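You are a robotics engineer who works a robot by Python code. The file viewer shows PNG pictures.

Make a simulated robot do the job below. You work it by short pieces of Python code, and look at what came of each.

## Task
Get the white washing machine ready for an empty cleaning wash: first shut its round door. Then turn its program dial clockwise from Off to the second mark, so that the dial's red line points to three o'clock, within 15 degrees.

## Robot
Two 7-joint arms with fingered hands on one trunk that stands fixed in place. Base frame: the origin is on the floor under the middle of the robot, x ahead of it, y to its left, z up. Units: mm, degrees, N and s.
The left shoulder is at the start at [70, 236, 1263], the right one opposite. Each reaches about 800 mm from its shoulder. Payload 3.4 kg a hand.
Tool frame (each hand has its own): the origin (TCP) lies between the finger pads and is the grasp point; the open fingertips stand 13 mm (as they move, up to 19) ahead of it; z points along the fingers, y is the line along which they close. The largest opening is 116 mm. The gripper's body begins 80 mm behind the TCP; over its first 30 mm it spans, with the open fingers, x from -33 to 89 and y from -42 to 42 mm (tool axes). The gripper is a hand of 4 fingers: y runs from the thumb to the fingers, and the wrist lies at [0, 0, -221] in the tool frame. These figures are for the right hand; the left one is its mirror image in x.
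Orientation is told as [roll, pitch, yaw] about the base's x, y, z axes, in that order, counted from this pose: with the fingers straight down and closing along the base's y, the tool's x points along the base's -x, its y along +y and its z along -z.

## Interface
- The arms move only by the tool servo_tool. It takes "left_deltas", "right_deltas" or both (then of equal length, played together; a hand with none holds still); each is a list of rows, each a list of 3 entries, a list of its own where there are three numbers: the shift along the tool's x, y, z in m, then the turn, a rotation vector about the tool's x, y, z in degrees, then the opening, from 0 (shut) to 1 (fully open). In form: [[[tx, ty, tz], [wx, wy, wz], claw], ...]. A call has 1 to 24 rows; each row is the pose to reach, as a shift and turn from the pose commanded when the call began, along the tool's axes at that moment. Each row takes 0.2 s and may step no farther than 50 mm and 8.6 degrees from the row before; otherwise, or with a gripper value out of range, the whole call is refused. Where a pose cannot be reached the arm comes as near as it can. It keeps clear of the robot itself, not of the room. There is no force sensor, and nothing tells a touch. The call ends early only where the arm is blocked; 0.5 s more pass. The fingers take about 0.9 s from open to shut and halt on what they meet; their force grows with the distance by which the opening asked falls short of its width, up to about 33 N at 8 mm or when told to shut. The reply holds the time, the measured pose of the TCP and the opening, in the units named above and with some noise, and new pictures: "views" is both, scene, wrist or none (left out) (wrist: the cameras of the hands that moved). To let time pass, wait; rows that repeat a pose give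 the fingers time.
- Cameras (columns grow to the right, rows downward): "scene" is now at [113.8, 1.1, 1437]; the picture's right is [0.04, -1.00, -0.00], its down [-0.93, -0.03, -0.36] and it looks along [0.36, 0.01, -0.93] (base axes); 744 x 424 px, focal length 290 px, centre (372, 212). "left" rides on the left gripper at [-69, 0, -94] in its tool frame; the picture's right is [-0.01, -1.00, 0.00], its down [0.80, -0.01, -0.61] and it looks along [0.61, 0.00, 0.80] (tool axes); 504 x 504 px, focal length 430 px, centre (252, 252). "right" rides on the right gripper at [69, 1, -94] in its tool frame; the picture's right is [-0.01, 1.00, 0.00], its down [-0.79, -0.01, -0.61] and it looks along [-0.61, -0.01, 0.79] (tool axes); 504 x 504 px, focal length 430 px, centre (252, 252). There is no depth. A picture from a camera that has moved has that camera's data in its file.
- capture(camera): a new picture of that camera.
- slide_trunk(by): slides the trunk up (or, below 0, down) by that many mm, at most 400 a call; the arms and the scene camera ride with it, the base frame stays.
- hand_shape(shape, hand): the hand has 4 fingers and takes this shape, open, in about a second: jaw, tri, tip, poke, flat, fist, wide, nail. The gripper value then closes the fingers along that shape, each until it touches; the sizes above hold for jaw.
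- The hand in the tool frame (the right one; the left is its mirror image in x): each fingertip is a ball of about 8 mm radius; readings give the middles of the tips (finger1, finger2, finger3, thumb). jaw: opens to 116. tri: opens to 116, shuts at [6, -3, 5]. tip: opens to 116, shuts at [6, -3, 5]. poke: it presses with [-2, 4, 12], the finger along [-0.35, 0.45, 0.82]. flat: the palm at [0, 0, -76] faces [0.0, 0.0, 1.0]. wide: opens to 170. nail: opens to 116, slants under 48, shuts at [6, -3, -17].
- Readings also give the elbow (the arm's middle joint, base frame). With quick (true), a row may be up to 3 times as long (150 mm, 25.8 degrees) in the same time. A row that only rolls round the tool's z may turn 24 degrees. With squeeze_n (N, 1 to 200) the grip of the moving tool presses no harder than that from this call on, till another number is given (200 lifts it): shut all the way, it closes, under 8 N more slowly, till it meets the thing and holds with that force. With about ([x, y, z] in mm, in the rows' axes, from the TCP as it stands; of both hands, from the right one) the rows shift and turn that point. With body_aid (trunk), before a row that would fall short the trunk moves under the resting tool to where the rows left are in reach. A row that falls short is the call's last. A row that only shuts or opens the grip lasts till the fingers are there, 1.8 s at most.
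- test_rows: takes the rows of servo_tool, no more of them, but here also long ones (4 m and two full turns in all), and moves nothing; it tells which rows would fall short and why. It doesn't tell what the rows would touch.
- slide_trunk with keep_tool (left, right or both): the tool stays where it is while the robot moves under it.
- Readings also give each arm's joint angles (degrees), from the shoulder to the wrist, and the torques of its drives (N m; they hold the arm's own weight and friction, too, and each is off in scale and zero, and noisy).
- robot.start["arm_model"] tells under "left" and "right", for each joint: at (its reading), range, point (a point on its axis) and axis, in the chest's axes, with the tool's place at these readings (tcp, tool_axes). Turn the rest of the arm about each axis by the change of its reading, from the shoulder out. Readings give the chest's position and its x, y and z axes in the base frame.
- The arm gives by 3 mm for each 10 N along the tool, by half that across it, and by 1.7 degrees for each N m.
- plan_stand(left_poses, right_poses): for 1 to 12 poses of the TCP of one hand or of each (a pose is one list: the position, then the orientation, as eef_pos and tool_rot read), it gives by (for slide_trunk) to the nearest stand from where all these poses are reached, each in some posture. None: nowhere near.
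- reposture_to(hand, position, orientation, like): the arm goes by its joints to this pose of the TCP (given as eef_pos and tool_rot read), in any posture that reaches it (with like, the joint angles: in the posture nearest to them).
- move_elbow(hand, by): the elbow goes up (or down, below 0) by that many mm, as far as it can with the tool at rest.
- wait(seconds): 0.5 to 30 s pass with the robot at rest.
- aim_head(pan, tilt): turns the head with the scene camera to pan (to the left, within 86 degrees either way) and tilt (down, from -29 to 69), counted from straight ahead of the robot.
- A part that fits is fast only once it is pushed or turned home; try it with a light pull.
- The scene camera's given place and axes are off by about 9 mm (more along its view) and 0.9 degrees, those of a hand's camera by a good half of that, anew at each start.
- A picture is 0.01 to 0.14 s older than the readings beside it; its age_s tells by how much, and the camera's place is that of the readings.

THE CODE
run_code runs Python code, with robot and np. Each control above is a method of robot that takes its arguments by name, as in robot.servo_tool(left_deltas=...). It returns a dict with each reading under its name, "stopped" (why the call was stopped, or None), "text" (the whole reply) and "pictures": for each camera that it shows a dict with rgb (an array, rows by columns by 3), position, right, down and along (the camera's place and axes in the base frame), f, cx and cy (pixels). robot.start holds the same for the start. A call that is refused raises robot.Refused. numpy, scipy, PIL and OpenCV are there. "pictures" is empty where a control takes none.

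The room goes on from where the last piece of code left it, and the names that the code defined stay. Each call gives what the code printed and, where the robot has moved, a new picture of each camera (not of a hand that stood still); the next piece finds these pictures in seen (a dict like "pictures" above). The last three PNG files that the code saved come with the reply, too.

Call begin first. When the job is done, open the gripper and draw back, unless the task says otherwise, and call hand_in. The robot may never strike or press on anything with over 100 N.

Request:
begin()

```text
The code runs in /workdir/runs/start0.
clock: 0.0
left_eef_pos: [437.6, 132.8, 934.9]
left_tool_rot: [0.0, 0.1, 0.1]
left_finger_gap: 115.9
left_shape: jaw
left_fingertips: [[-18.8, 65.8, 5.4], [18.6, 65.6, 4.6], [19.1, -66.5, 4.9], [-18.5, -65.3, 4.9]]
left_joint angles: [29.8, 21.2, -36.4, 105.9, 37.2, -115.3, 134.2]
left_joint torques: [5.58, -0.05, 6.03, 2.63, -0.08, 0.25, -0.22]
left_elbow: [221.2, 317.9, 1047.8]
right_eef_pos: [395.1, -272.2, 928.7]
right_tool_rot: [0.0, 0.2, -0.1]
right_finger_gap: 116.0
right_shape: jaw
right_fingertips: [[19.1, 66.7, 4.8], [-18.5, 65.6, 5.4], [-19.1, -66.3, 5.2], [18.8, -65.2, 5.8]]
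right_joint angles: [23.2, 58.5, -35.2, 119.2, -119.1, 96.9, 133.1]
right_joint torques: [6.92, 5.09, 5.41, 2.32, -0.06, 0.02, 0.01]
right_elbow: [151.4, -460.6, 1128.6]
trunk travel left (down, up): [-770.0, 170.0]
chest position: [2.4, -1.3, 1263.4]
chest axes: [[1.0, -0.0002, -0.0023], [0.0002, 1.0, 0.0007], [0.0023, -0.0007, 1.0]]
head pan, tilt: [2.0, 68.8]
at 0 s; pictures: scene, right, left
```

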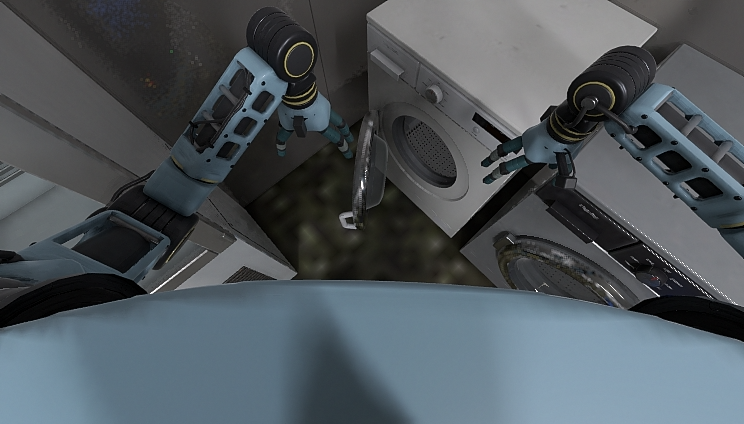

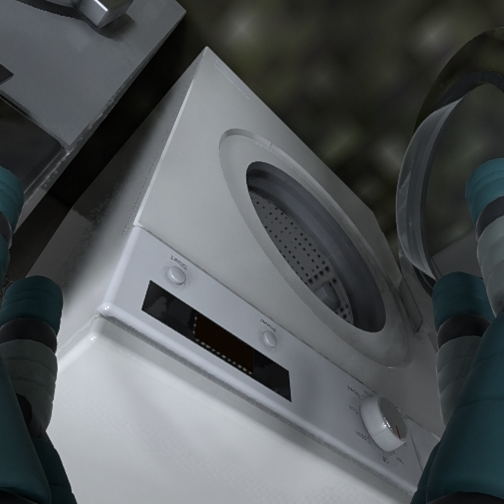

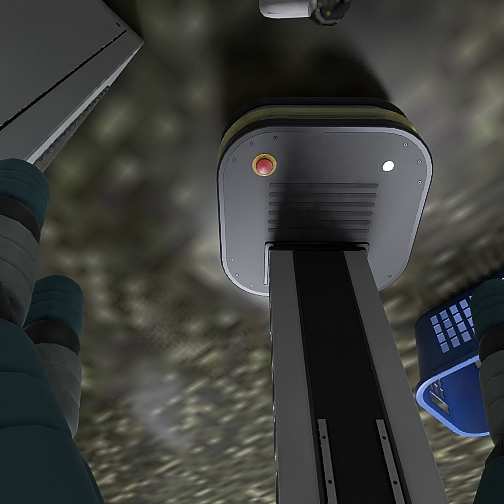

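```python
import numpy as np, cv2, json
from PIL import Image
np.set_printoptions(precision=3, suppress=True)
S=robot.start
for k,v in S.items():
    if k not in('pictures','text'): print(k, v)
for c,p in S['pictures'].items():
    print(c,{k:v for k,v in p.items() if k!='rgb'})
def save(p,name,crop=None,s=2):
    im=p['rgb']
    if crop: im=im[crop[1]:crop[3],crop[0]:crop[2]]
    Image.fromarray(im.astype(np.uint8)).resize((im.shape[1]*s,im.shape[0]*s),Image.BICUBIC).save(name)
save(S['pictures']['scene'],'a.png',(300,0,640,290),4)
save(S['pictures']['right'],'b.png',None,2)
```

```text
stopped None
clock 0.0
left_eef_pos [437.6, 132.8, 934.9]
left_tool_rot [0.0, 0.1, 0.1]
left_finger_gap 115.9
left_shape jaw
left_fingertips [[-18.8, 65.8, 5.4], [18.6, 65.6, 4.6], [19.1, -66.5, 4.9], [-18.5, -65.3, 4.9]]
left_joint angles [29.8, 21.2, -36.4, 105.9, 37.2, -115.3, 134.2]
left_joint torques [5.58, -0.05, 6.03, 2.63, -0.08, 0.25, -0.22]
left_elbow [221.2, 317.9, 1047.8]
right_eef_pos [395.1, -272.2, 928.7]
right_tool_rot [0.0, 0.2, -0.1]
right_finger_gap 116.0
right_shape jaw
right_fingertips [[19.1, 66.7, 4.8], [-18.5, 65.6, 5.4], [-19.1, -66.3, 5.2], [18.8, -65.2, 5.8]]
right_joint angles [23.2, 58.5, -35.2, 119.2, -119.1, 96.9, 133.1]
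right_joint torques [6.92, 5.09, 5.41, 2.32, -0.06, 0.02, 0.01]
right_elbow [151.4, -460.6, 1128.6]
trunk travel left (down, up) [-770.0, 170.0]
chest position [2.4, -1.3, 1263.4]
chest axes [[1.0, -0.0002, -0.0023], [0.0002, 1.0, 0.0007], [0.0023, -0.0007, 1.0]]
head pan, tilt [2.0, 68.8]
arm_model {'left': {'at': [29.82, 21.19, -36.37, 105.9, 37.23, -115.28, 134.22], 'range': [[-66.0, 170.0], [-23.0, 147.0], [-147.0, 147.0], [2.0, 144.0], [-164.0, 164.0], [-115.0, 115.0], [-172.0, 172.0]], 'point': [[67.1, 170.0, 0.1], [67.1, 236.9, 0.1], [105.3, 266.6, -66.2], [217.5, 319.8, -214.7], [299.5, 264.2, -193.6], [432.9, 134.1, -104.9], [433.1, 134.1, -159.9]], 'axis': [[0.0, -1.0, 0.0007], [0.8664, 0.0003, 0.4993], [-0.4655, -0.361, 0.8081], [-0.3684, -0.7511, -0.5478], [-0.6464, 0.6305, -0.4297], [-0.6976, -0.7165, -0.0019], [-0.0034, 0.0007, 1.0]], 'slides': [False, False, False, False, False, False, False], 'tcp': [433.6, 133.9, -326.3], 'tool_axes': [[-1.0, 0.0002, -0.0034], [0.0002, 1.0, -0.0007], [0.0034, -0.0007, -1.0]]}, 'right': {'at': [23.17, 58.54, -35.2, 119.2, -119.14, 96.86, 133.13], 'range': [[-66.0, 170.0], [-23.0, 147.0], [-147.0, 147.0], [2.0, 144.0], [-164.0, 164.0], [-115.0, 115.0], [-172.0, 172.0]], 'point': [[67.1, -168.3, 0.4], [67.1, -235.2, 0.4], [84.1, -305.3, -38.9], [150.7, -460.0, -134.2], [239.4, -411.2, -136.2], [388.9, -271.1, -111.2], [389.1, -271.2, -166.2]], 'axis': [[0.0, -1.0, 0.0007], [-0.9184, -0.0003, -0.3956], [0.2065, -0.8533, -0.4788], [0.2537, -0.4259, 0.8685], [0.7242, 0.6789, 0.1214], [-0.6836, 0.7298, -0.0031], [0.0036, -0.0009, -1.0]], 'slides': [False, False, False, False, False, False, False], 'tcp': [389.7, -271.3, -332.6], 'tool_axes': [[-1.0, 0.0, -0.0036], [0.0, 1.0, -0.0009], [0.0036, -0.0009, -1.0]]}}
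scene {'position': array([ 113.8,    1.1, 1437. ]), 'right': array([ 0.035, -0.999, -0.001]), 'down': array([-0.932, -0.032, -0.36 ]), 'along': array([ 0.36 ,  0.013, -0.933]), 'f': 290.1, 'cx': 372.0, 'cy': 212.0, 'age_s': 0.018}
right {'position': array([ 324.9, -271.6, 1024.3]), 'right': array([0.008, 1.   , 0.002]), 'down': array([ 0.795, -0.007,  0.607]), 'along': array([ 0.607, -0.004, -0.795]), 'f': 429.5, 'cx': 252.0, 'cy': 252.0, 'age_s': 0.043}
left {'position': array([ 507.6,  132.1, 1030.1]), 'right': array([ 0.009, -1.   , -0.001]), 'down': array([-0.793, -0.007,  0.609]), 'along': array([-0.609, -0.005, -0.793]), 'f': 429.5, 'cx': 252.0, 'cy': 252.0, 'age_s': 0.044}
at 0 s; pictures: a.png, b.png
```

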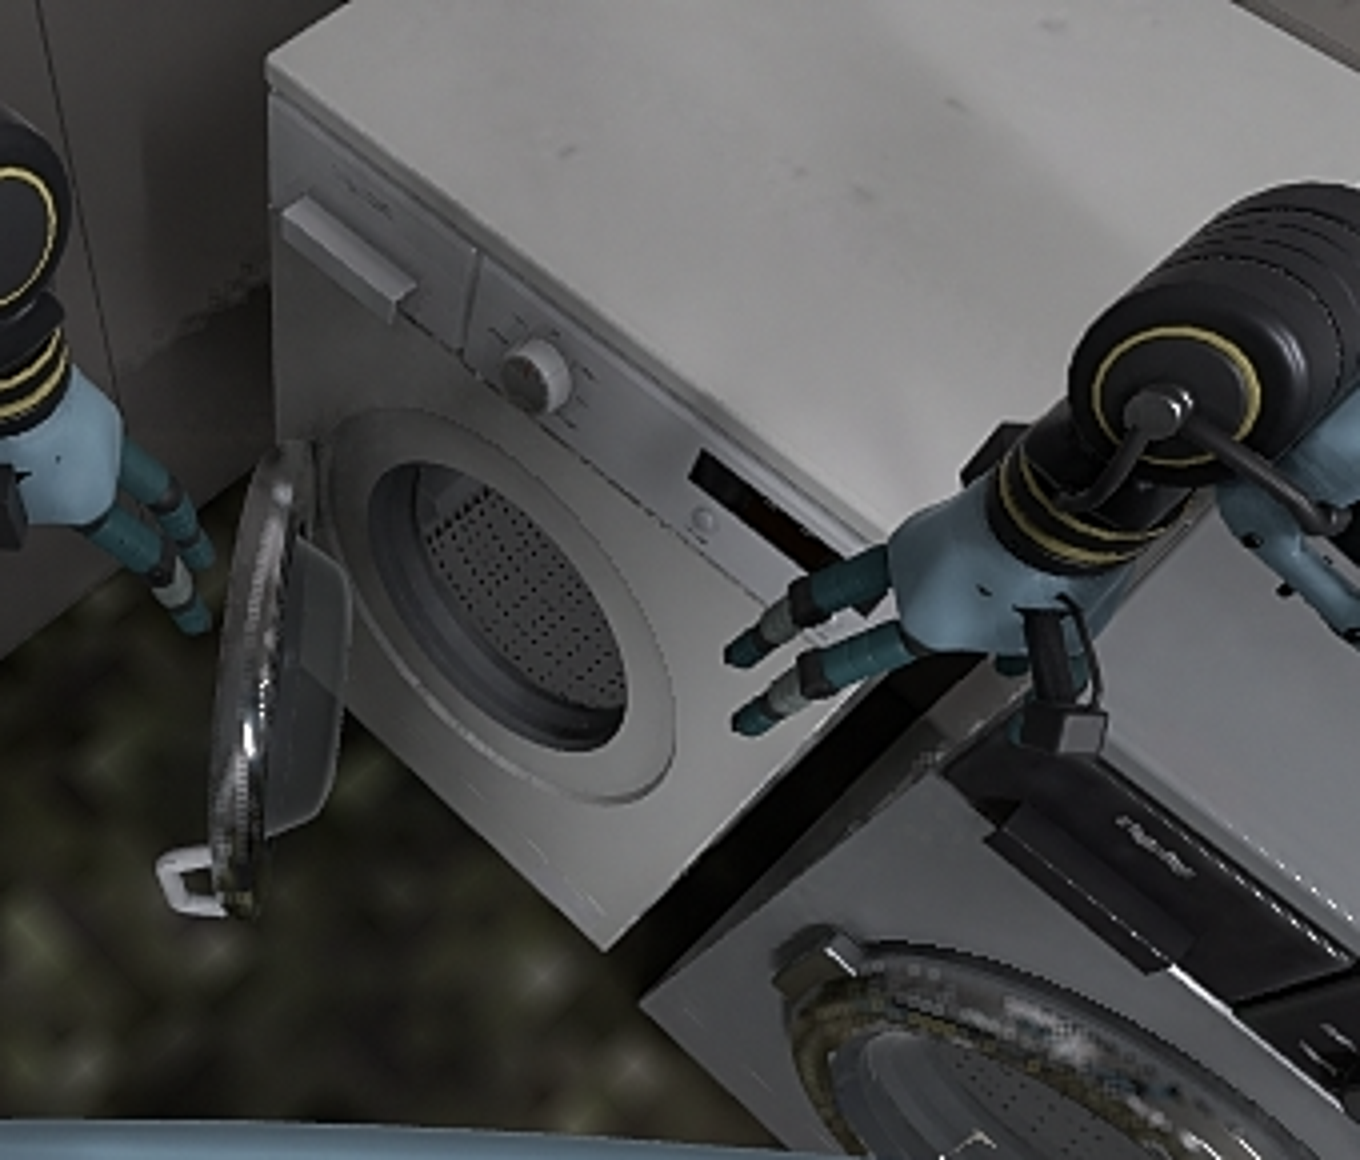

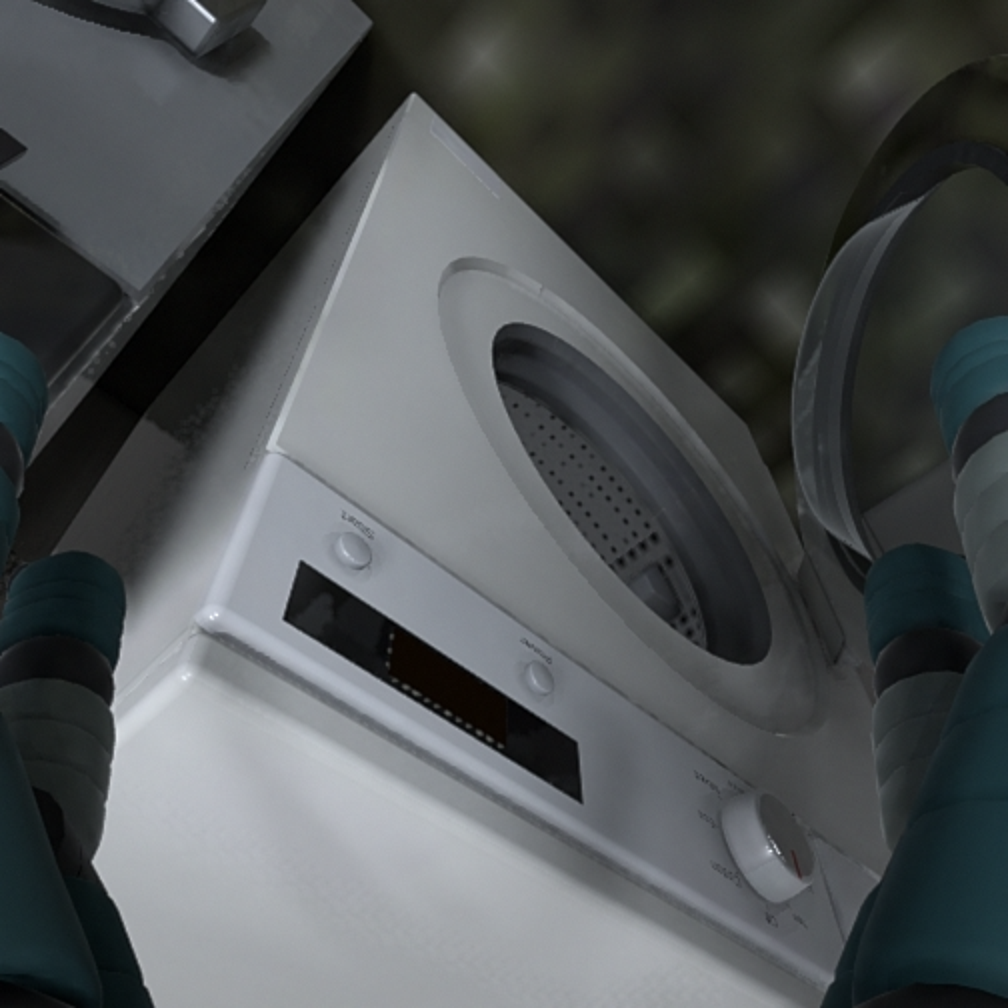

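```python
def ray(p,uv):
    d=np.array(p['along'])+np.array(p['right'])*(uv[0]-p['cx'])/p['f']+np.array(p['down'])*(uv[1]-p['cy'])/p['f']
    return np.array(p['position'],float),d/np.linalg.norm(d)
def tri(*obs):
    A=np.zeros((3,3));b=np.zeros(3);R=[]
    for p,uv in obs:
        o,d=ray(p,uv);M=np.eye(3)-np.outer(d,d);A+=M;b+=M@o;R.append((o,M))
    x=np.linalg.solve(A,b)
    return x,[round(float(np.linalg.norm(M@(x-o))),1) for o,M in R]
def onz(p,uv,z):
    o,d=ray(p,uv);return o+d*(z-o[2])/d[2]
def onplane(p,uv,P,n):
    o,d=ray(p,uv);return o+d*((np.array(P)-o)@n)/(d@n)
def proj(p,X):
    v=np.array(X)-p['position'];z=v@p['along']
    return np.array([p['cx']+p['f']*(v@p['right'])/z,p['cy']+p['f']*(v@p['down'])/z])
s0=S['pictures']['scene'];r0=S['pictures']['right'];l0=S['pictures']['left']
print('corner',tri((s0,(451.75,237.5)),(r0,(207,47))))
print('dial',tri((s0,(430.7,95)),(r0,(392.5,420))))
print('power',tri((s0,(476.2,130)),(r0,(269,339))))
print('disp',tri((s0,(300+703/4,450/4)),(r0,(291,402))))
print('dryer corner',tri((s0,(300+640/4,1000/4)),(r0,(186,11))))
print('handle',tri((s0,(300+160/4,870/4)),(l0,(262,10))))
print(onz(r0,(207,47),0),onz(r0,(374,212),0))
for z in (830,850,870): print(onz(s0,(300+268/4,57/4),z),onz(r0,(100,310),z))
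r=robot.aim_head(pan=-10,tilt=50); s1=r['pictures']['scene']; save(s1,'a.png')
r=robot.aim_head(pan=35,tilt=50); s2=r['pictures']['scene']; save(s2,'b.png')
r=robot.aim_head(pan=-5,tilt=60); s3=r['pictures']['scene']
```

```text
corner (array([ 513.094, -361.692,  107.867]), [3.2, 3.2])
dial (array([ 715.194, -139.318,  793.04 ]), [5.1, 5.1])
power (array([ 611.698, -261.398,  779.15 ]), [5.1, 5.1])
disp (array([ 629.706, -245.445,  828.002]), [4.7, 4.7])
dryer corner (array([ 451.528, -395.903,  110.482]), [1.7, 1.7])
handle (array([437.922, 120.309, 536.046]), [1.4, 1.4])
[ 538.495 -370.752    0.   ] [968.586  66.54    0.   ]
[992.49   47.565 830.   ] [ 518.463 -369.267  830.   ]
[963.538  46.034 850.   ] [ 498.538 -359.214  850.   ]
[934.586  44.503 870.   ] [ 478.614 -349.16   870.   ]
at 4 s; pictures: scene, a.png, b.png
```

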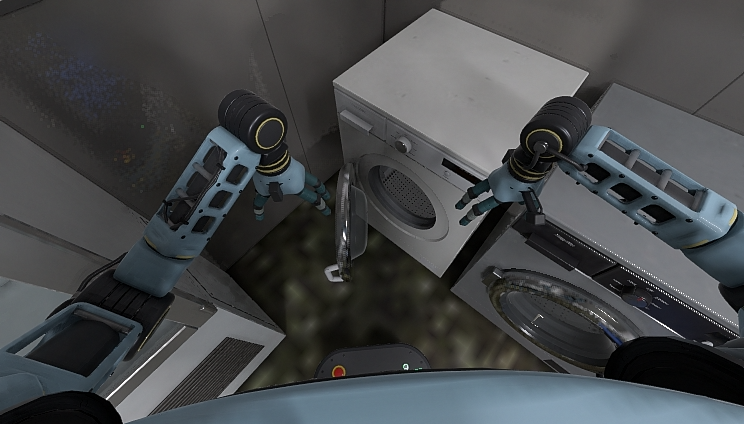

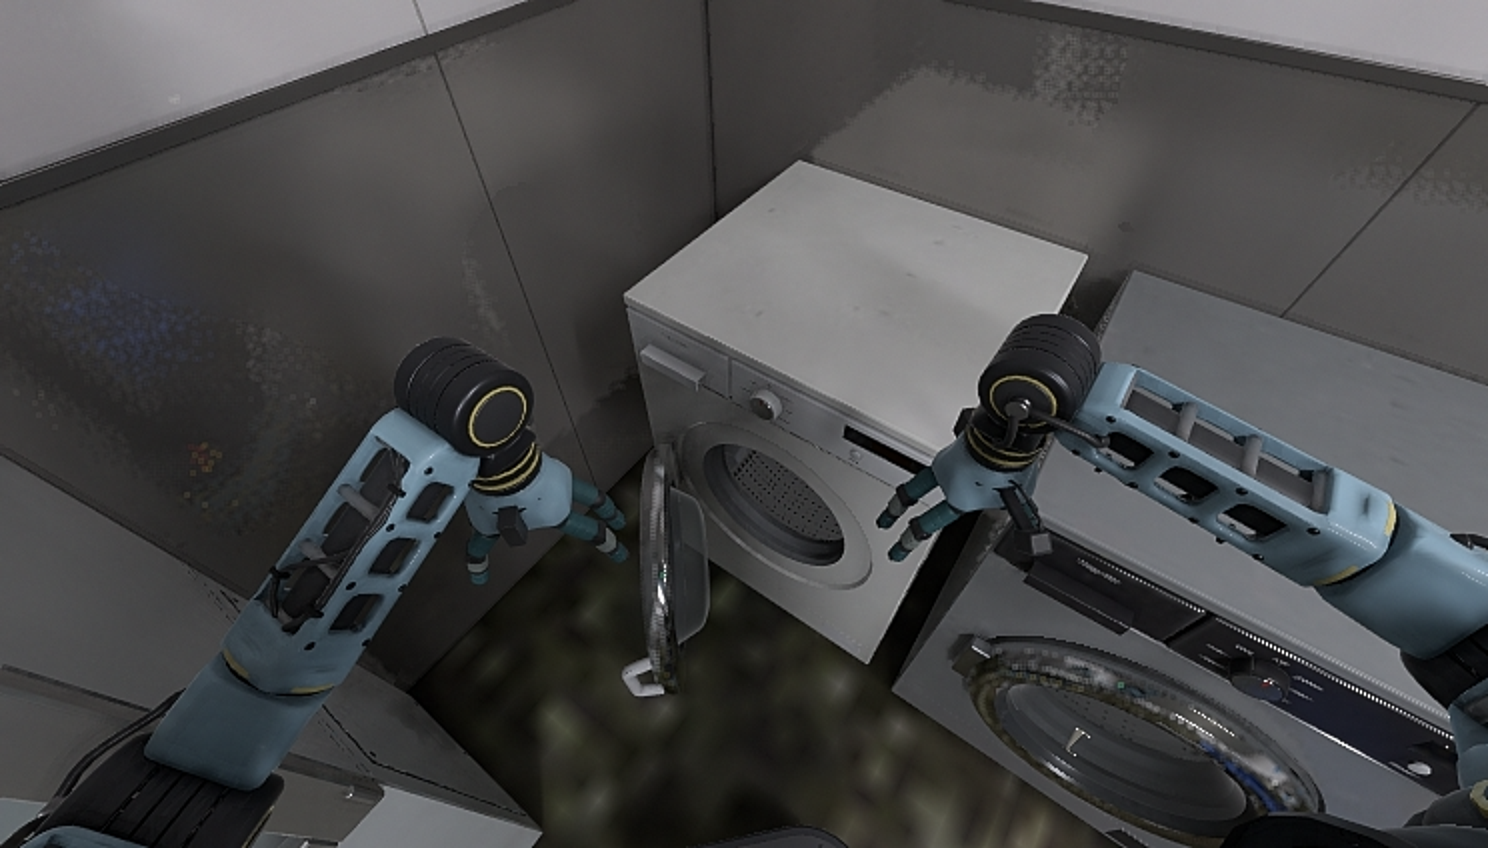

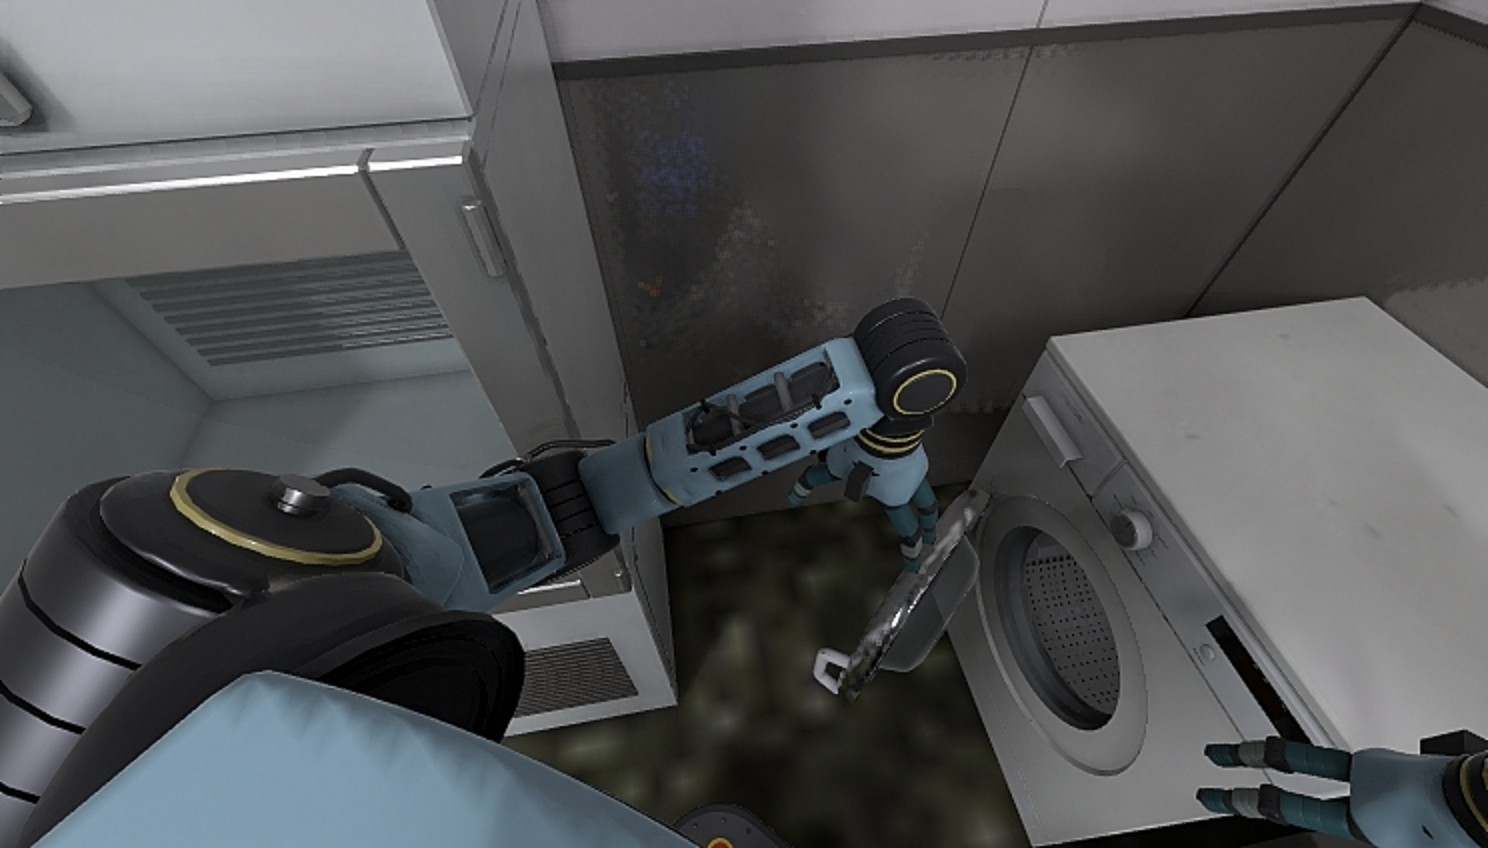

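```python
for nm,p in (('s1',s1),('s2',s2),('s3',s3)): print(nm,{k:v for k,v in p.items() if k!='rgb'})
print('cab corner floor',onz(s2,(678/2,703/2),0),onz(s2,(678/2,703/2),100),onz(s2,(505/2,738/2),0),onz(s2,(505/2,738/2),100))
print('cab corner tri',tri((s0,(297,273)),(l0,(143,43)),(s3,(285,334))))
print('wall floor',onz(s2,(665/2,526/2),0),onz(s2,(975/2,483/2),0))
print('wall floor',onz(s1,(413/2,690/2),0),onz(s1,(650/2,452/2),0))
print('washer',onz(s1,(868/2,663/2),0),onz(s1,(868/2,663/2),100), onz(s1,(710/2,563/2),100))
for z in (850,):
  for uv in ((625,296),(800,160),(1087,257)): print(onz(s1,(uv[0]/2,uv[1]/2),z))
save(s3,'a.png',(280,60,500,310),5)
```

```text
s1 {'position': array([ 137.2,  -15.9, 1461. ]), 'right': array([-0.174, -0.985, -0.   ]), 'down': array([-0.756,  0.134, -0.641]), 'along': array([ 0.631, -0.111, -0.768]), 'f': 290.1, 'cx': 372.0, 'cy': 212.0, 'age_s': 0.044}
s2 {'position': array([ 123.2,   47.8, 1461. ]), 'right': array([ 0.573, -0.82 , -0.002]), 'down': array([-0.629, -0.438, -0.642]), 'along': array([ 0.525,  0.369, -0.767]), 'f': 290.1, 'cx': 372.0, 'cy': 212.0, 'age_s': 0.037}
s3 {'position': array([ 126. ,   -7.3, 1447.1]), 'right': array([-0.087, -0.996, -0.001]), 'down': array([-0.865,  0.076, -0.497]), 'along': array([ 0.495, -0.043, -0.868]), 'f': 290.1, 'cx': 372.0, 'cy': 212.0, 'age_s': 0.047}
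cab corner floor [337.109 389.089   0.   ] [322.467 365.729 100.   ] [ 55.852 663.419   0.   ] [ 60.462 621.282 100.   ]
cab corner tri (array([318.832, 346.848, 115.862]), [2.5, 2.8, 2.5])
wall floor [682.34  717.714   0.   ] [1332.226   43.898    0.   ]
wall floor [665.942 688.614   0.   ] [1277.024   83.996    0.   ]
washer [ 537.455 -393.577    0.   ] [ 510.059 -367.727  100.   ] [817.371 -47.841 100.   ]
[950.701  43.647 850.   ]
[1367.246 -359.091  850.   ]
[ 918.368 -782.728  850.   ]
at 4 s; pictures: a.png
```

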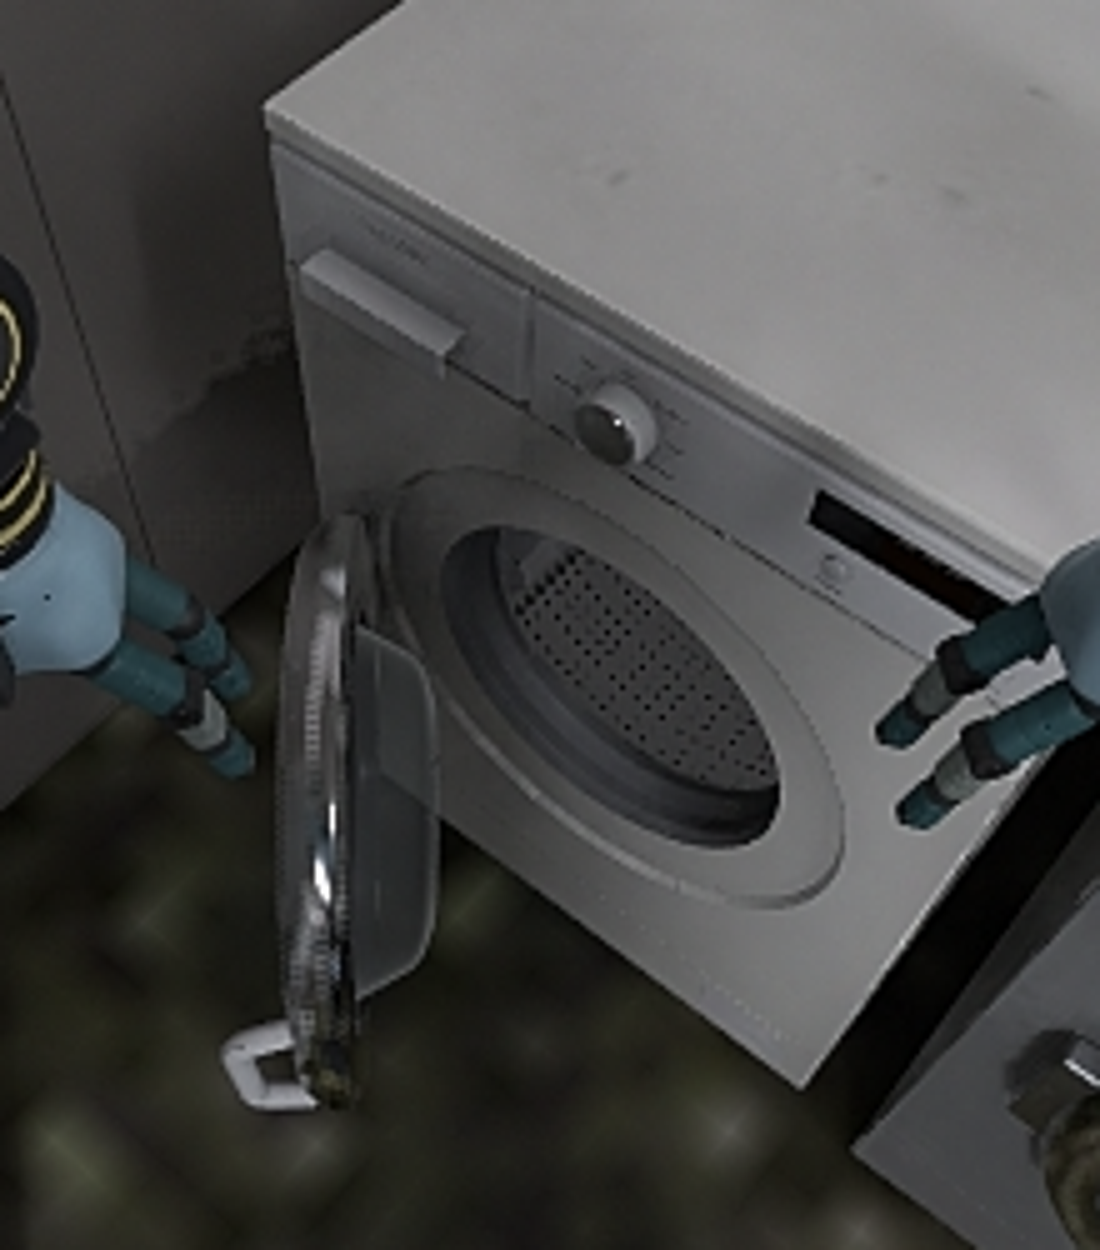

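```python
from scipy.spatial.transform import Rotation as Rot, Slerp
from scipy.optimize import least_squares
R0=np.diag([-1.,1,-1])
def rpy2R(r): return Rot.from_euler('xyz',r,degrees=True).as_matrix()@R0
def R2rpy(R): return Rot.from_matrix(R@R0).as_euler('xyz',degrees=True)
AM=S['arm_model']
def fk(h,q,chest=None):
    m=AM[h];R=np.eye(3);t=np.zeros(3);pts=[]
    for i in range(7):
        p=np.array(m['point'][i]);a=np.array(m['axis'][i]);a=a/np.linalg.norm(a)
        pts.append(R@p+t)
        Ri=Rot.from_rotvec(a*np.radians(q[i]-m['at'][i])).as_matrix()
        t=t+R@(p-Ri@p);R=R@Ri
    c=np.array(chest if chest is not None else last['chest position'])
    return R@np.array(m['tcp'])+t+c,R@np.array(m['tool_axes']).T,np.array(pts)+c
last=r
for h in('left','right'):
    p,R,pts=fk(h,last[h+'_joint angles']);print(p,R2rpy(R));print(pts, np.linalg.norm(pts[3]-pts[1]),np.linalg.norm(pts[5]-pts[3]))
for uv in ((678,703),(632,592),(465,155),(470,115),(432,0),(480,235),(365,170)):
    o,d=ray(s2,(uv[0]/2,uv[1]/2));print(uv,np.degrees(np.arctan2(d[1],d[0])),o+d*(350-o[1])/d[1])
print(r['text'])
```

```text
[436.042 132.57  937.254] [ 0.036 -0.122 -0.033]
[[  69.5    168.8   1263.5  ]
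 [  69.5    235.7   1263.5  ]
 [ 107.816  265.28  1197.213]
 [ 220.259  318.178 1048.79 ]
 [ 302.247  262.568 1069.907]
 [ 435.624  132.476 1158.655]
 [ 435.754  132.549 1103.655]] 275.0120143870224 304.85683398660393
[ 392.067 -272.191  930.945] [-0.013 -0.18  -0.049]
[[  69.5   -169.5   1263.8  ]
 [  69.5   -236.4   1263.8  ]
 [  86.54  -306.47  1224.464]
 [ 153.233 -461.091 1129.1  ]
 [ 241.92  -412.265 1127.177]
 [ 391.368 -272.139 1152.345]
 [ 391.543 -272.203 1097.345]] 275.02938024872907 304.8794002583501
(678, 703) 57.9218356066151 [312.609 350.    167.332]
(632, 592) 59.84346039019471 [298.778 350.    741.543]
(465, 155) 60.727752838453554 [ 292.594  350.    1314.457]
(470, 115) 59.193862334158155 [ 303.391  350.    1331.396]
(432, 0) 59.066624759524615 [ 304.302  350.    1381.575]
(480, 235) 62.03588009574564 [ 283.64   350.    1270.683]
(365, 170) 68.7360298490279 [ 240.804  350.    1327.347]
clock: 4.2
left_eef_pos: [437.6, 132.6, 935.0]
left_tool_rot: [0.1, 0.1, 0.1]
left_finger_gap: 115.9
left_shape: jaw
left_fingertips: [[-18.8, 65.8, 5.4], [18.6, 65.6, 4.6], [19.1, -66.5, 4.9], [-18.5, -65.3, 4.9]]
left_joint angles: [29.9, 21.1, -36.4, 105.8, 37.2, -115.4, 134.2]
left_joint torques: [5.48, -0.34, 5.96, 2.57, -0.09, 0.24, -0.24]
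left_elbow: [221.2, 317.9, 1047.8]
right_eef_pos: [395.1, -271.9, 929.0]
right_tool_rot: [0.1, 0.2, -0.1]
right_finger_gap: 116.0
right_shape: jaw
right_fingertips: [[19.1, 66.7, 4.8], [-18.5, 65.6, 5.4], [-19.1, -66.3, 5.2], [18.8, -65.2, 5.8]]
right_joint angles: [23.2, 58.5, -35.2, 119.2, -119.1, 96.9, 133.2]
right_joint torques: [7.08, 4.91, 5.43, 2.09, -0.05, 0.03, -0.01]
right_elbow: [151.4, -460.6, 1128.6]
trunk travel left (down, up): [-770.0, 170.0]
chest position: [2.4, -1.2, 1263.4]
chest axes: [[1.0, 0.0, -0.0023], [0.0, 1.0, 0.0007], [0.0023, -0.0007, 1.0]]
head pan, tilt: [-5.0, 60.1]
at 4 s; pictures: none, as the robot has not moved
```

```python
ang=np.radians(44.5)
A=np.array([np.cos(ang),np.sin(ang),0]); N=np.array([-np.sin(ang),np.cos(ang),0]); Z=np.array([0,0,1.])
P0=np.array([515,-362,0.])
def W(p): 
    v=np.array(p)-P0; return np.array([v@A,v@N,v[2]])
def B(a,n,z): return P0+a*A+n*N+z*Z
def f3(u,v): return (280+u/5,60+v/5)
for nm,uv in dict(tl=(266,105),br=(803,1088),ringR=(845,850),ringB=(780,910),ringL=(392,540),ringT=(460,465),ring5=(650,570),ring6=(520,790),dial=(625,415),power=(835,570),hingeT=(345,515)).items():
    print(nm,W(onplane(s3,f3(*uv),P0,N)))
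for nm,uv in dict(br=(414,94),tr=(200,620),ringR=(465,257),ringL=(785,735),ring2=(440,300),ring3=(560,560),ring4=(700,440),dial=(755,845),power=(538,678),bl=(748,424)).items():
    print(nm,W(onplane(r0,(uv[0]/2,uv[1]/2),P0,N)))
print(W([438,120,536]))
def clear(p):
    v=np.array(p[:2])-np.array([300,338]);a=v@A[:2];n=v@N[:2]
    cab=np.hypot(min(a,0),min(n,0)) if (a<0 or n<0) else -min(a,n)
    w=W(p); dn=w[1]; dz=w[2]-870
    mach=np.hypot(max(dn,0),max(dz,0)) if (dn>0 or dz>0) else max(dn,dz)
    return cab,mach
def ik(h,p,R,q0,chest,w=0.02):
    lo,hi=np.array(AM[h]['range']).T
    def f(q):
        pp,RR,_=fk(h,q,chest)
        return np.r_[pp-p,np.degrees(Rot.from_matrix(RR@R.T).as_rotvec())*5,w*(q-q0)]
    s=least_squares(f,np.clip(q0,lo+1,hi-1),bounds=(lo,hi))
    return s.x,np.linalg.norm(s.fun[:6])
def Rzx(z,x):
    z=np.array(z,float);z/=np.linalg.norm(z);x=np.array(x,float);x=x-z*(x@z);x/=np.linalg.norm(x)
    return np.c_[x,np.cross(z,x),z]
qL=np.array(last['left_joint angles'])
for cz in (1263,1100,1000,900,800):
    ch=[2.4,-1.3,cz]
    for nm,p,R in (('dial',np.array([722,-147,793.]),Rzx(-N,-Z)),('door',B(120,60,520),Rzx(-N,-Z)),('door45',B(120,60,520),Rzx(-N-Z,-Z))):
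        q,e=ik('left',p,R,np.array([50,10,-30,60,20,0,0.]),ch)
        pts=fk('left',q,ch)[2]
        print(cz,nm,q.round(0),round(e,1),pts[3].round(0),np.round(clear(pts[3])))
```

```text
tl [577.787   0.    872.586]
br [-6.924 -0.    98.094]
ringR [ 60.369   0.    519.042]
ringB [ 83.971  -0.    379.542]
ringL [493.371   0.    515.631]
ringT [420.803   0.    659.539]
ring5 [255.849  -0.    678.596]
ring6 [347.836   0.    265.942]
dial [291.449   0.    799.402]
power [137.876  -0.    779.313]
hingeT [546.19   -0.    505.333]
br [  2.087   0.    105.532]
tr [ -5.203   0.    837.201]
ringR [ 84.467   0.    381.427]
ringL [389.671  -0.    665.224]
ring2 [ 66.751  -0.    489.045]
ring3 [170.04   -0.    667.315]
ring4 [411.633  -0.    284.571]
dial [310.143   0.    777.921]
power [147.787  -0.    765.65 ]
bl [583.225  -0.     59.834]
[282.918 397.757 536.   ]
1263 dial [ 46. -14. -67.  11.  23.  28. 109.] 126.5 [ 263.  142. 1091.] [200. 580.]
1263 door [ 26. -18. -77.  11.  42.  30.  85.] 257.0 [ 185.  126. 1039.] [241. 604.]
1263 door45 [ 28. -23. -48.  11.   9.  -3.  91.] 205.4 [ 203.  109. 1059.] [249. 586.]
1100 dial [ 56. -16. -64.  11.  15.  26. 120.] 42.6 [288. 134. 968.] [205. 522.]
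1100 door [ 29. -22. -58.  11.  21.  32.  89.] 140.0 [200. 112. 892.] [247. 559.]
1100 door45 [ 41. -23. -89.  17.  28.  -9. 119.] 93.0 [229. 102. 920.] [246. 534.]
1000 dial [ 65. -17. -69.  12.  14.  24. 131.] 3.6 [304. 130. 902.] [208. 500.]
1000 door [ 35. -23. -81.  12.  49.  35.  86.] 73.9 [212. 103. 806.] [251. 544.]
1000 door45 [ 49. -23. -90.  23.  38. -18. 114.] 37.2 [251. 102. 842.] [241. 516.]
900 dial [ 53. -21. -12.  44.  64. -24.  25.] 0.0 [288. 133. 769.] [206. 512.]
900 door [ 41. -23. -88.  17.  62.  34.  82.] 14.0 [229. 102. 720.] [246. 532.]
900 door45 [ 50. -23. -65.  35.  26. -36. 104.] 0.1 [262. 105. 753.] [236. 511.]
800 dial [ 60. -22. -11.  51.  44. -31.  50.] 0.0 [302. 129. 699.] [209. 499.]
800 door [ 28. -14. -52.  56.  54.   8.  50.] 0.0 [207. 149. 578.] [211. 580.]
800 door45 [ 45. -23. -47.  56.  14. -57.  98.] 0.0 [255. 109. 641.] [233. 518.]
at 4 s; pictures: none, as the robot has not moved
```

```python
def pose(h,r=None):
    r=r or last
    return np.array(r[h+'_eef_pos'],float),rpy2R(r[h+'_tool_rot'])
def mkrows(p0,Ra,poses,claw):
    return [[list(map(float,Ra.T@(p-p0)/1000)),list(map(float,np.degrees(Rot.from_matrix(Ra.T@R).as_rotvec()))),float(claw)] for p,R in poses]
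def interp(p0,Ra,p1,Rb,mm=25,deg=5):
    rv=Rot.from_matrix(Ra.T@Rb).as_rotvec()
    n=max(1,int(np.ceil(max(np.linalg.norm(p1-p0)/mm,np.degrees(np.linalg.norm(rv))/deg))))
    return [(p0+(p1-p0)*t,Ra@Rot.from_rotvec(rv*t).as_matrix()) for t in np.arange(1,n+1)/n]
def status(h):
    q=last[h+'_joint angles'];pts=fk(h,q)[2]
    print(h,'tcp',last[h+'_eef_pos'],'W',W(last[h+'_eef_pos']).round(1),'rot',last[h+'_tool_rot'],'gap',last[h+'_finger_gap'],'\n   q',q,'tq',last[h+'_joint torques'],'\n   elbow',last[h+'_elbow'],np.round(clear(last[h+'_elbow'])),'wrist',np.round(clear(pts[5])),'cz',last['chest position'][2],'stopped',last['stopped'])
CL={'left':1.0,'right':1.0}
def follow(h,poses,claw=None,chunk=6,views='none',verbose=False,mincab=75,**kw):
    global last
    if claw is not None: CL[h]=claw
    for i in range(0,len(poses),chunk):
        p0,Ra=pose(h)
        last=robot.servo_tool(**{h+'_deltas':mkrows(p0,Ra,poses[i:i+chunk],CL[h])},views=views,**kw)
        if verbose: status(h)
        e=np.linalg.norm(pose(h)[0]-poses[i:i+chunk][-1][0])
        c=clear(last[h+'_elbow'])
        if last['stopped'] or e>8 or c[0]<mincab or c[1]<130:
            print('HALT',last['stopped'],e,c);status(h);return False
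    return True
def move(h,p,R,mm=25,deg=5,**kw):
    p0,Ra=pose(h);ok=follow(h,interp(p0,Ra,np.array(p,float),R,mm,deg),**kw);status(h);return ok
def sim(h,p,R,cz=None):
    p0,Ra=pose(h);q=np.array(last[h+'_joint angles']);ch=np.array(last['chest position'])
    for pp,RR in interp(p0,Ra,np.array(p,float),R,50,12):
        q,e=ik(h,pp,RR,q,ch);pts=fk(h,q,ch)[2]
        print(q.round(0),round(e,1),pts[3].round(0),np.round(clear(pts[3])),np.round(clear(pts[5])))
    print(robot.test_rows(**{h+'_deltas':mkrows(p0,Ra,[(np.array(p,float),R)],CL[h])})['text'])
def cap(c):
    return robot.capture(camera=c)['pictures'][c]
sim('left',[600,60,950],Rzx(-N+0.25*A-0.5*Z,-Z))
```

```text
[  29.   23.  -38.  108.   33. -105.  130.] 0.0 [ 215.  326. 1049.] [ 69. 723.] [240. 504.]
[ 27.  25. -39. 110.  30. -94. 126.] 0.0 [ 207.  335. 1047.] [ 68. 735.] [232. 507.]
[ 25.  27. -39. 110.  26. -81. 121.] 0.0 [ 197.  343. 1045.] [ 70. 747.] [224. 505.]
[ 23.  28. -40. 109.  23. -66. 117.] 0.0 [ 188.  349. 1043.] [ 72. 756.] [218. 498.]
[ 22.  29. -40. 104.  21. -50. 112.] 0.0 [ 184.  350. 1041.] [ 75. 760.] [215. 486.]
[ 23.  28. -42.  97.  21. -32. 107.] 0.0 [ 187.  348. 1042.] [ 73. 756.] [217. 469.]
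every row is in reach
left fingertips at the last pose, as now bent (base frame): [[644.0, 110.0, 966.0], [630.0, 119.0, 932.0], [561.0, 6.0, 932.0], [575.0, -3.0, 966.0]]
at 4 s; pictures: scene
```

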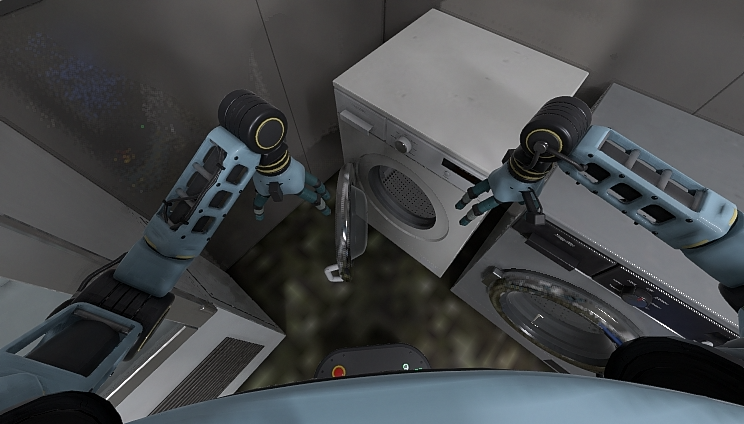

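```python
last=robot.move_elbow(hand='left',by=-20);status('left')
sim('left',[600,40,950],Rzx(-N+0.25*A-0.5*Z,-Z))
```

```text
left tcp [437.6, 132.6, 935.0] W [291.5 407.  935. ] rot [0.1, 0.1, 0.1] gap 115.9 
   q [29.9, 21.1, -36.4, 105.8, 37.2, -115.4, 134.2] tq [5.74, -0.16, 6.18, 2.54, -0.07, 0.25, -0.24] 
   elbow [221.2, 317.9, 1047.8] [ 70. 713.] wrist [246. 500.] cz 1263.4 stopped None
[  29.   23.  -38.  108.   33. -105.  130.] 0.0 [ 216.  324. 1048.] [ 69. 721.] [243. 502.]
[ 28.  24. -39. 110.  29. -94. 126.] 0.0 [ 209.  331. 1047.] [ 70. 730.] [238. 503.]
[ 26.  26. -40. 110.  25. -81. 122.] 0.0 [ 201.  337. 1044.] [ 71. 740.] [233. 499.]
[ 24.  27. -41. 108.  21. -67. 118.] 0.0 [ 193.  341. 1042.] [ 74. 747.] [230. 490.]
[ 23.  27. -42. 103.  19. -51. 114.] 0.0 [ 190.  340. 1039.] [ 77. 748.] [229. 476.]
[ 24.  26. -44.  96.  17. -33. 109.] 0.0 [ 193.  336. 1039.] [ 78. 743.] [234. 456.]
every row is in reach
left fingertips at the last pose, as now bent (base frame): [[644.0, 90.0, 966.0], [630.0, 99.0, 932.0], [561.0, -14.0, 932.0], [575.0, -23.0, 966.0]]
at 5 s; pictures: scene
```

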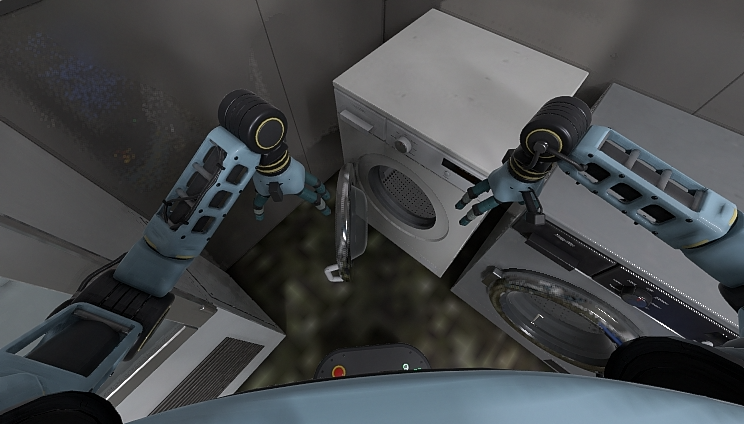

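```python
p0,Ra=pose('left');wr=p0-221*Ra[:,2]
Rt=Rzx(-N+0.25*A-0.5*Z,-Z)
rv=Rot.from_matrix(Ra.T@Rt).as_rotvec()
R1=Ra@Rot.from_rotvec(rv*0.3).as_matrix()
move('left',wr+[0,-20,0]+221*R1[:,2],R1,chunk=2,verbose=True,mincab=62)
last=robot.move_elbow(hand='left',by=-20);status('left')
```

```text
left tcp [463.2, 114.9, 941.2] W [297.3 376.5 941.2] rot [-1.9, -7.3, -3.6] gap 115.9 
   q [32.8, 22.8, -40.2, 106.0, 37.0, -107.5, 133.0] tq [5.44, 0.1, 6.91, 2.7, -0.03, 0.27, -0.17] 
   elbow [227.0, 324.7, 1055.4] [ 61. 716.] wrist [252. 499.] cz 1263.4 stopped None
HALT None 2.468401963148678 (np.float64(61.38937600344328), np.float64(716.0685712859664))
left tcp [463.2, 114.9, 941.2] W [297.3 376.5 941.2] rot [-1.9, -7.3, -3.6] gap 115.9 
   q [32.8, 22.8, -40.2, 106.0, 37.0, -107.5, 133.0] tq [5.44, 0.1, 6.91, 2.7, -0.03, 0.27, -0.17] 
   elbow [227.0, 324.7, 1055.4] [ 61. 716.] wrist [252. 499.] cz 1263.4 stopped None
left tcp [463.2, 114.9, 941.2] W [297.3 376.5 941.2] rot [-1.9, -7.3, -3.6] gap 115.9 
   q [32.8, 22.8, -40.2, 106.0, 37.0, -107.5, 133.0] tq [5.44, 0.1, 6.91, 2.7, -0.03, 0.27, -0.17] 
   elbow [227.0, 324.7, 1055.4] [ 61. 716.] wrist [252. 499.] cz 1263.4 stopped None
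left tcp [463.3, 115.2, 941.0] W [297.6 376.6 941. ] rot [-2.0, -7.6, -3.5] gap 115.9 
   q [27.9, 17.1, -33.6, 106.3, 29.2, -110.9, 127.0] tq [5.19, -1.17, 5.76, 2.94, -0.1, 0.29, -0.25] 
   elbow [215.6, 300.3, 1040.5] [ 87. 703.] wrist [251. 500.] cz 1263.2 stopped None
at 7 s; pictures: scene, left
```

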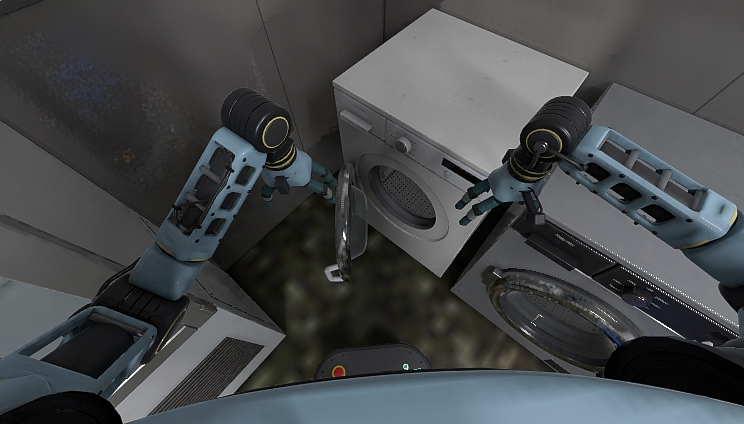

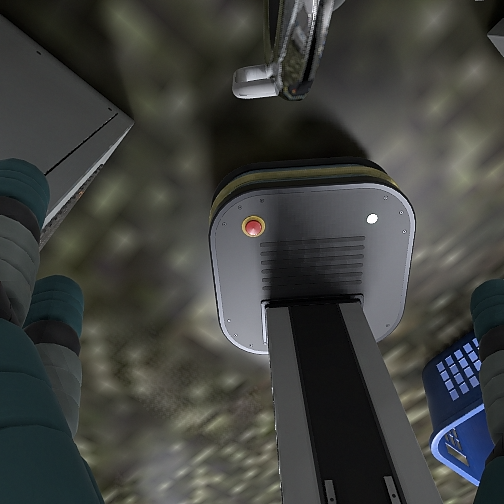

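```python
LP=[seen['left']]
def gmove(h,p,R,mm=25,deg=5,chunk=2,tuck=105,by=-15,pics=None):
    global last
    p0,Ra=pose(h);ps=interp(p0,Ra,np.array(p,float),R,mm,deg)
    for i in range(0,len(ps),chunk):
        if clear(last[h+'_elbow'])[0]<tuck:
            last=robot.move_elbow(hand=h,by=by)
        if not follow(h,ps[i:i+chunk],chunk=chunk,mincab=65): return False
        print('  el',last[h+'_elbow'],np.round(clear(last[h+'_elbow'])))
        if pics is not None: pics.append(cap(h))
    status(h);return True
gmove('left',[590,30,950],Rt,pics=LP)
```

```text
el [197.2, 278.7, 1019.5] [115. 696.]
  el [183.7, 283.2, 1021.0] [121. 709.]
  el [176.0, 291.1, 1017.7] [121. 719.]
  el [167.0, 295.1, 1013.5] [125. 727.]
  el [159.2, 297.0, 1010.6] [129. 733.]
  el [159.2, 297.0, 1010.6] [129. 733.]
  el [164.4, 299.7, 1015.0] [124. 732.]
left tcp [590.6, 30.4, 950.7] W [329.  226.9 950.7] rot [-0.1, -64.1, -31.6] gap 115.9 
   q [15.7, 17.1, -33.5, 98.2, 18.0, -37.4, 95.6] tq [4.53, -0.73, 4.72, 3.81, -0.02, 0.9, -0.26] 
   elbow [164.4, 299.7, 1015.0] [124. 732.] wrist [235. 459.] cz 1263.2 stopped None
at 15 s; pictures: scene, left
```

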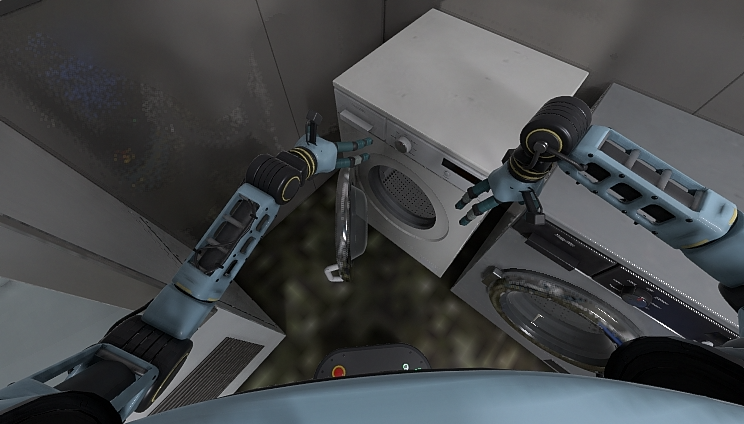

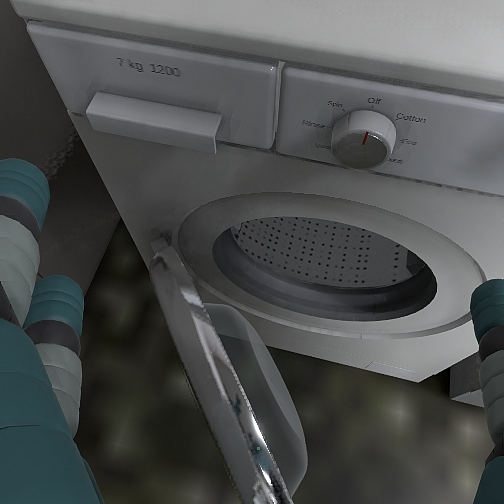

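```python
l1=seen['left'];print(len(LP))
save(l1,'a.png',None,3)
save(LP[3],'b.png',None,2)
save(LP[5],'c.png',None,2)
```

```text
8
at 15 s; pictures: a.png, b.png, c.png
```

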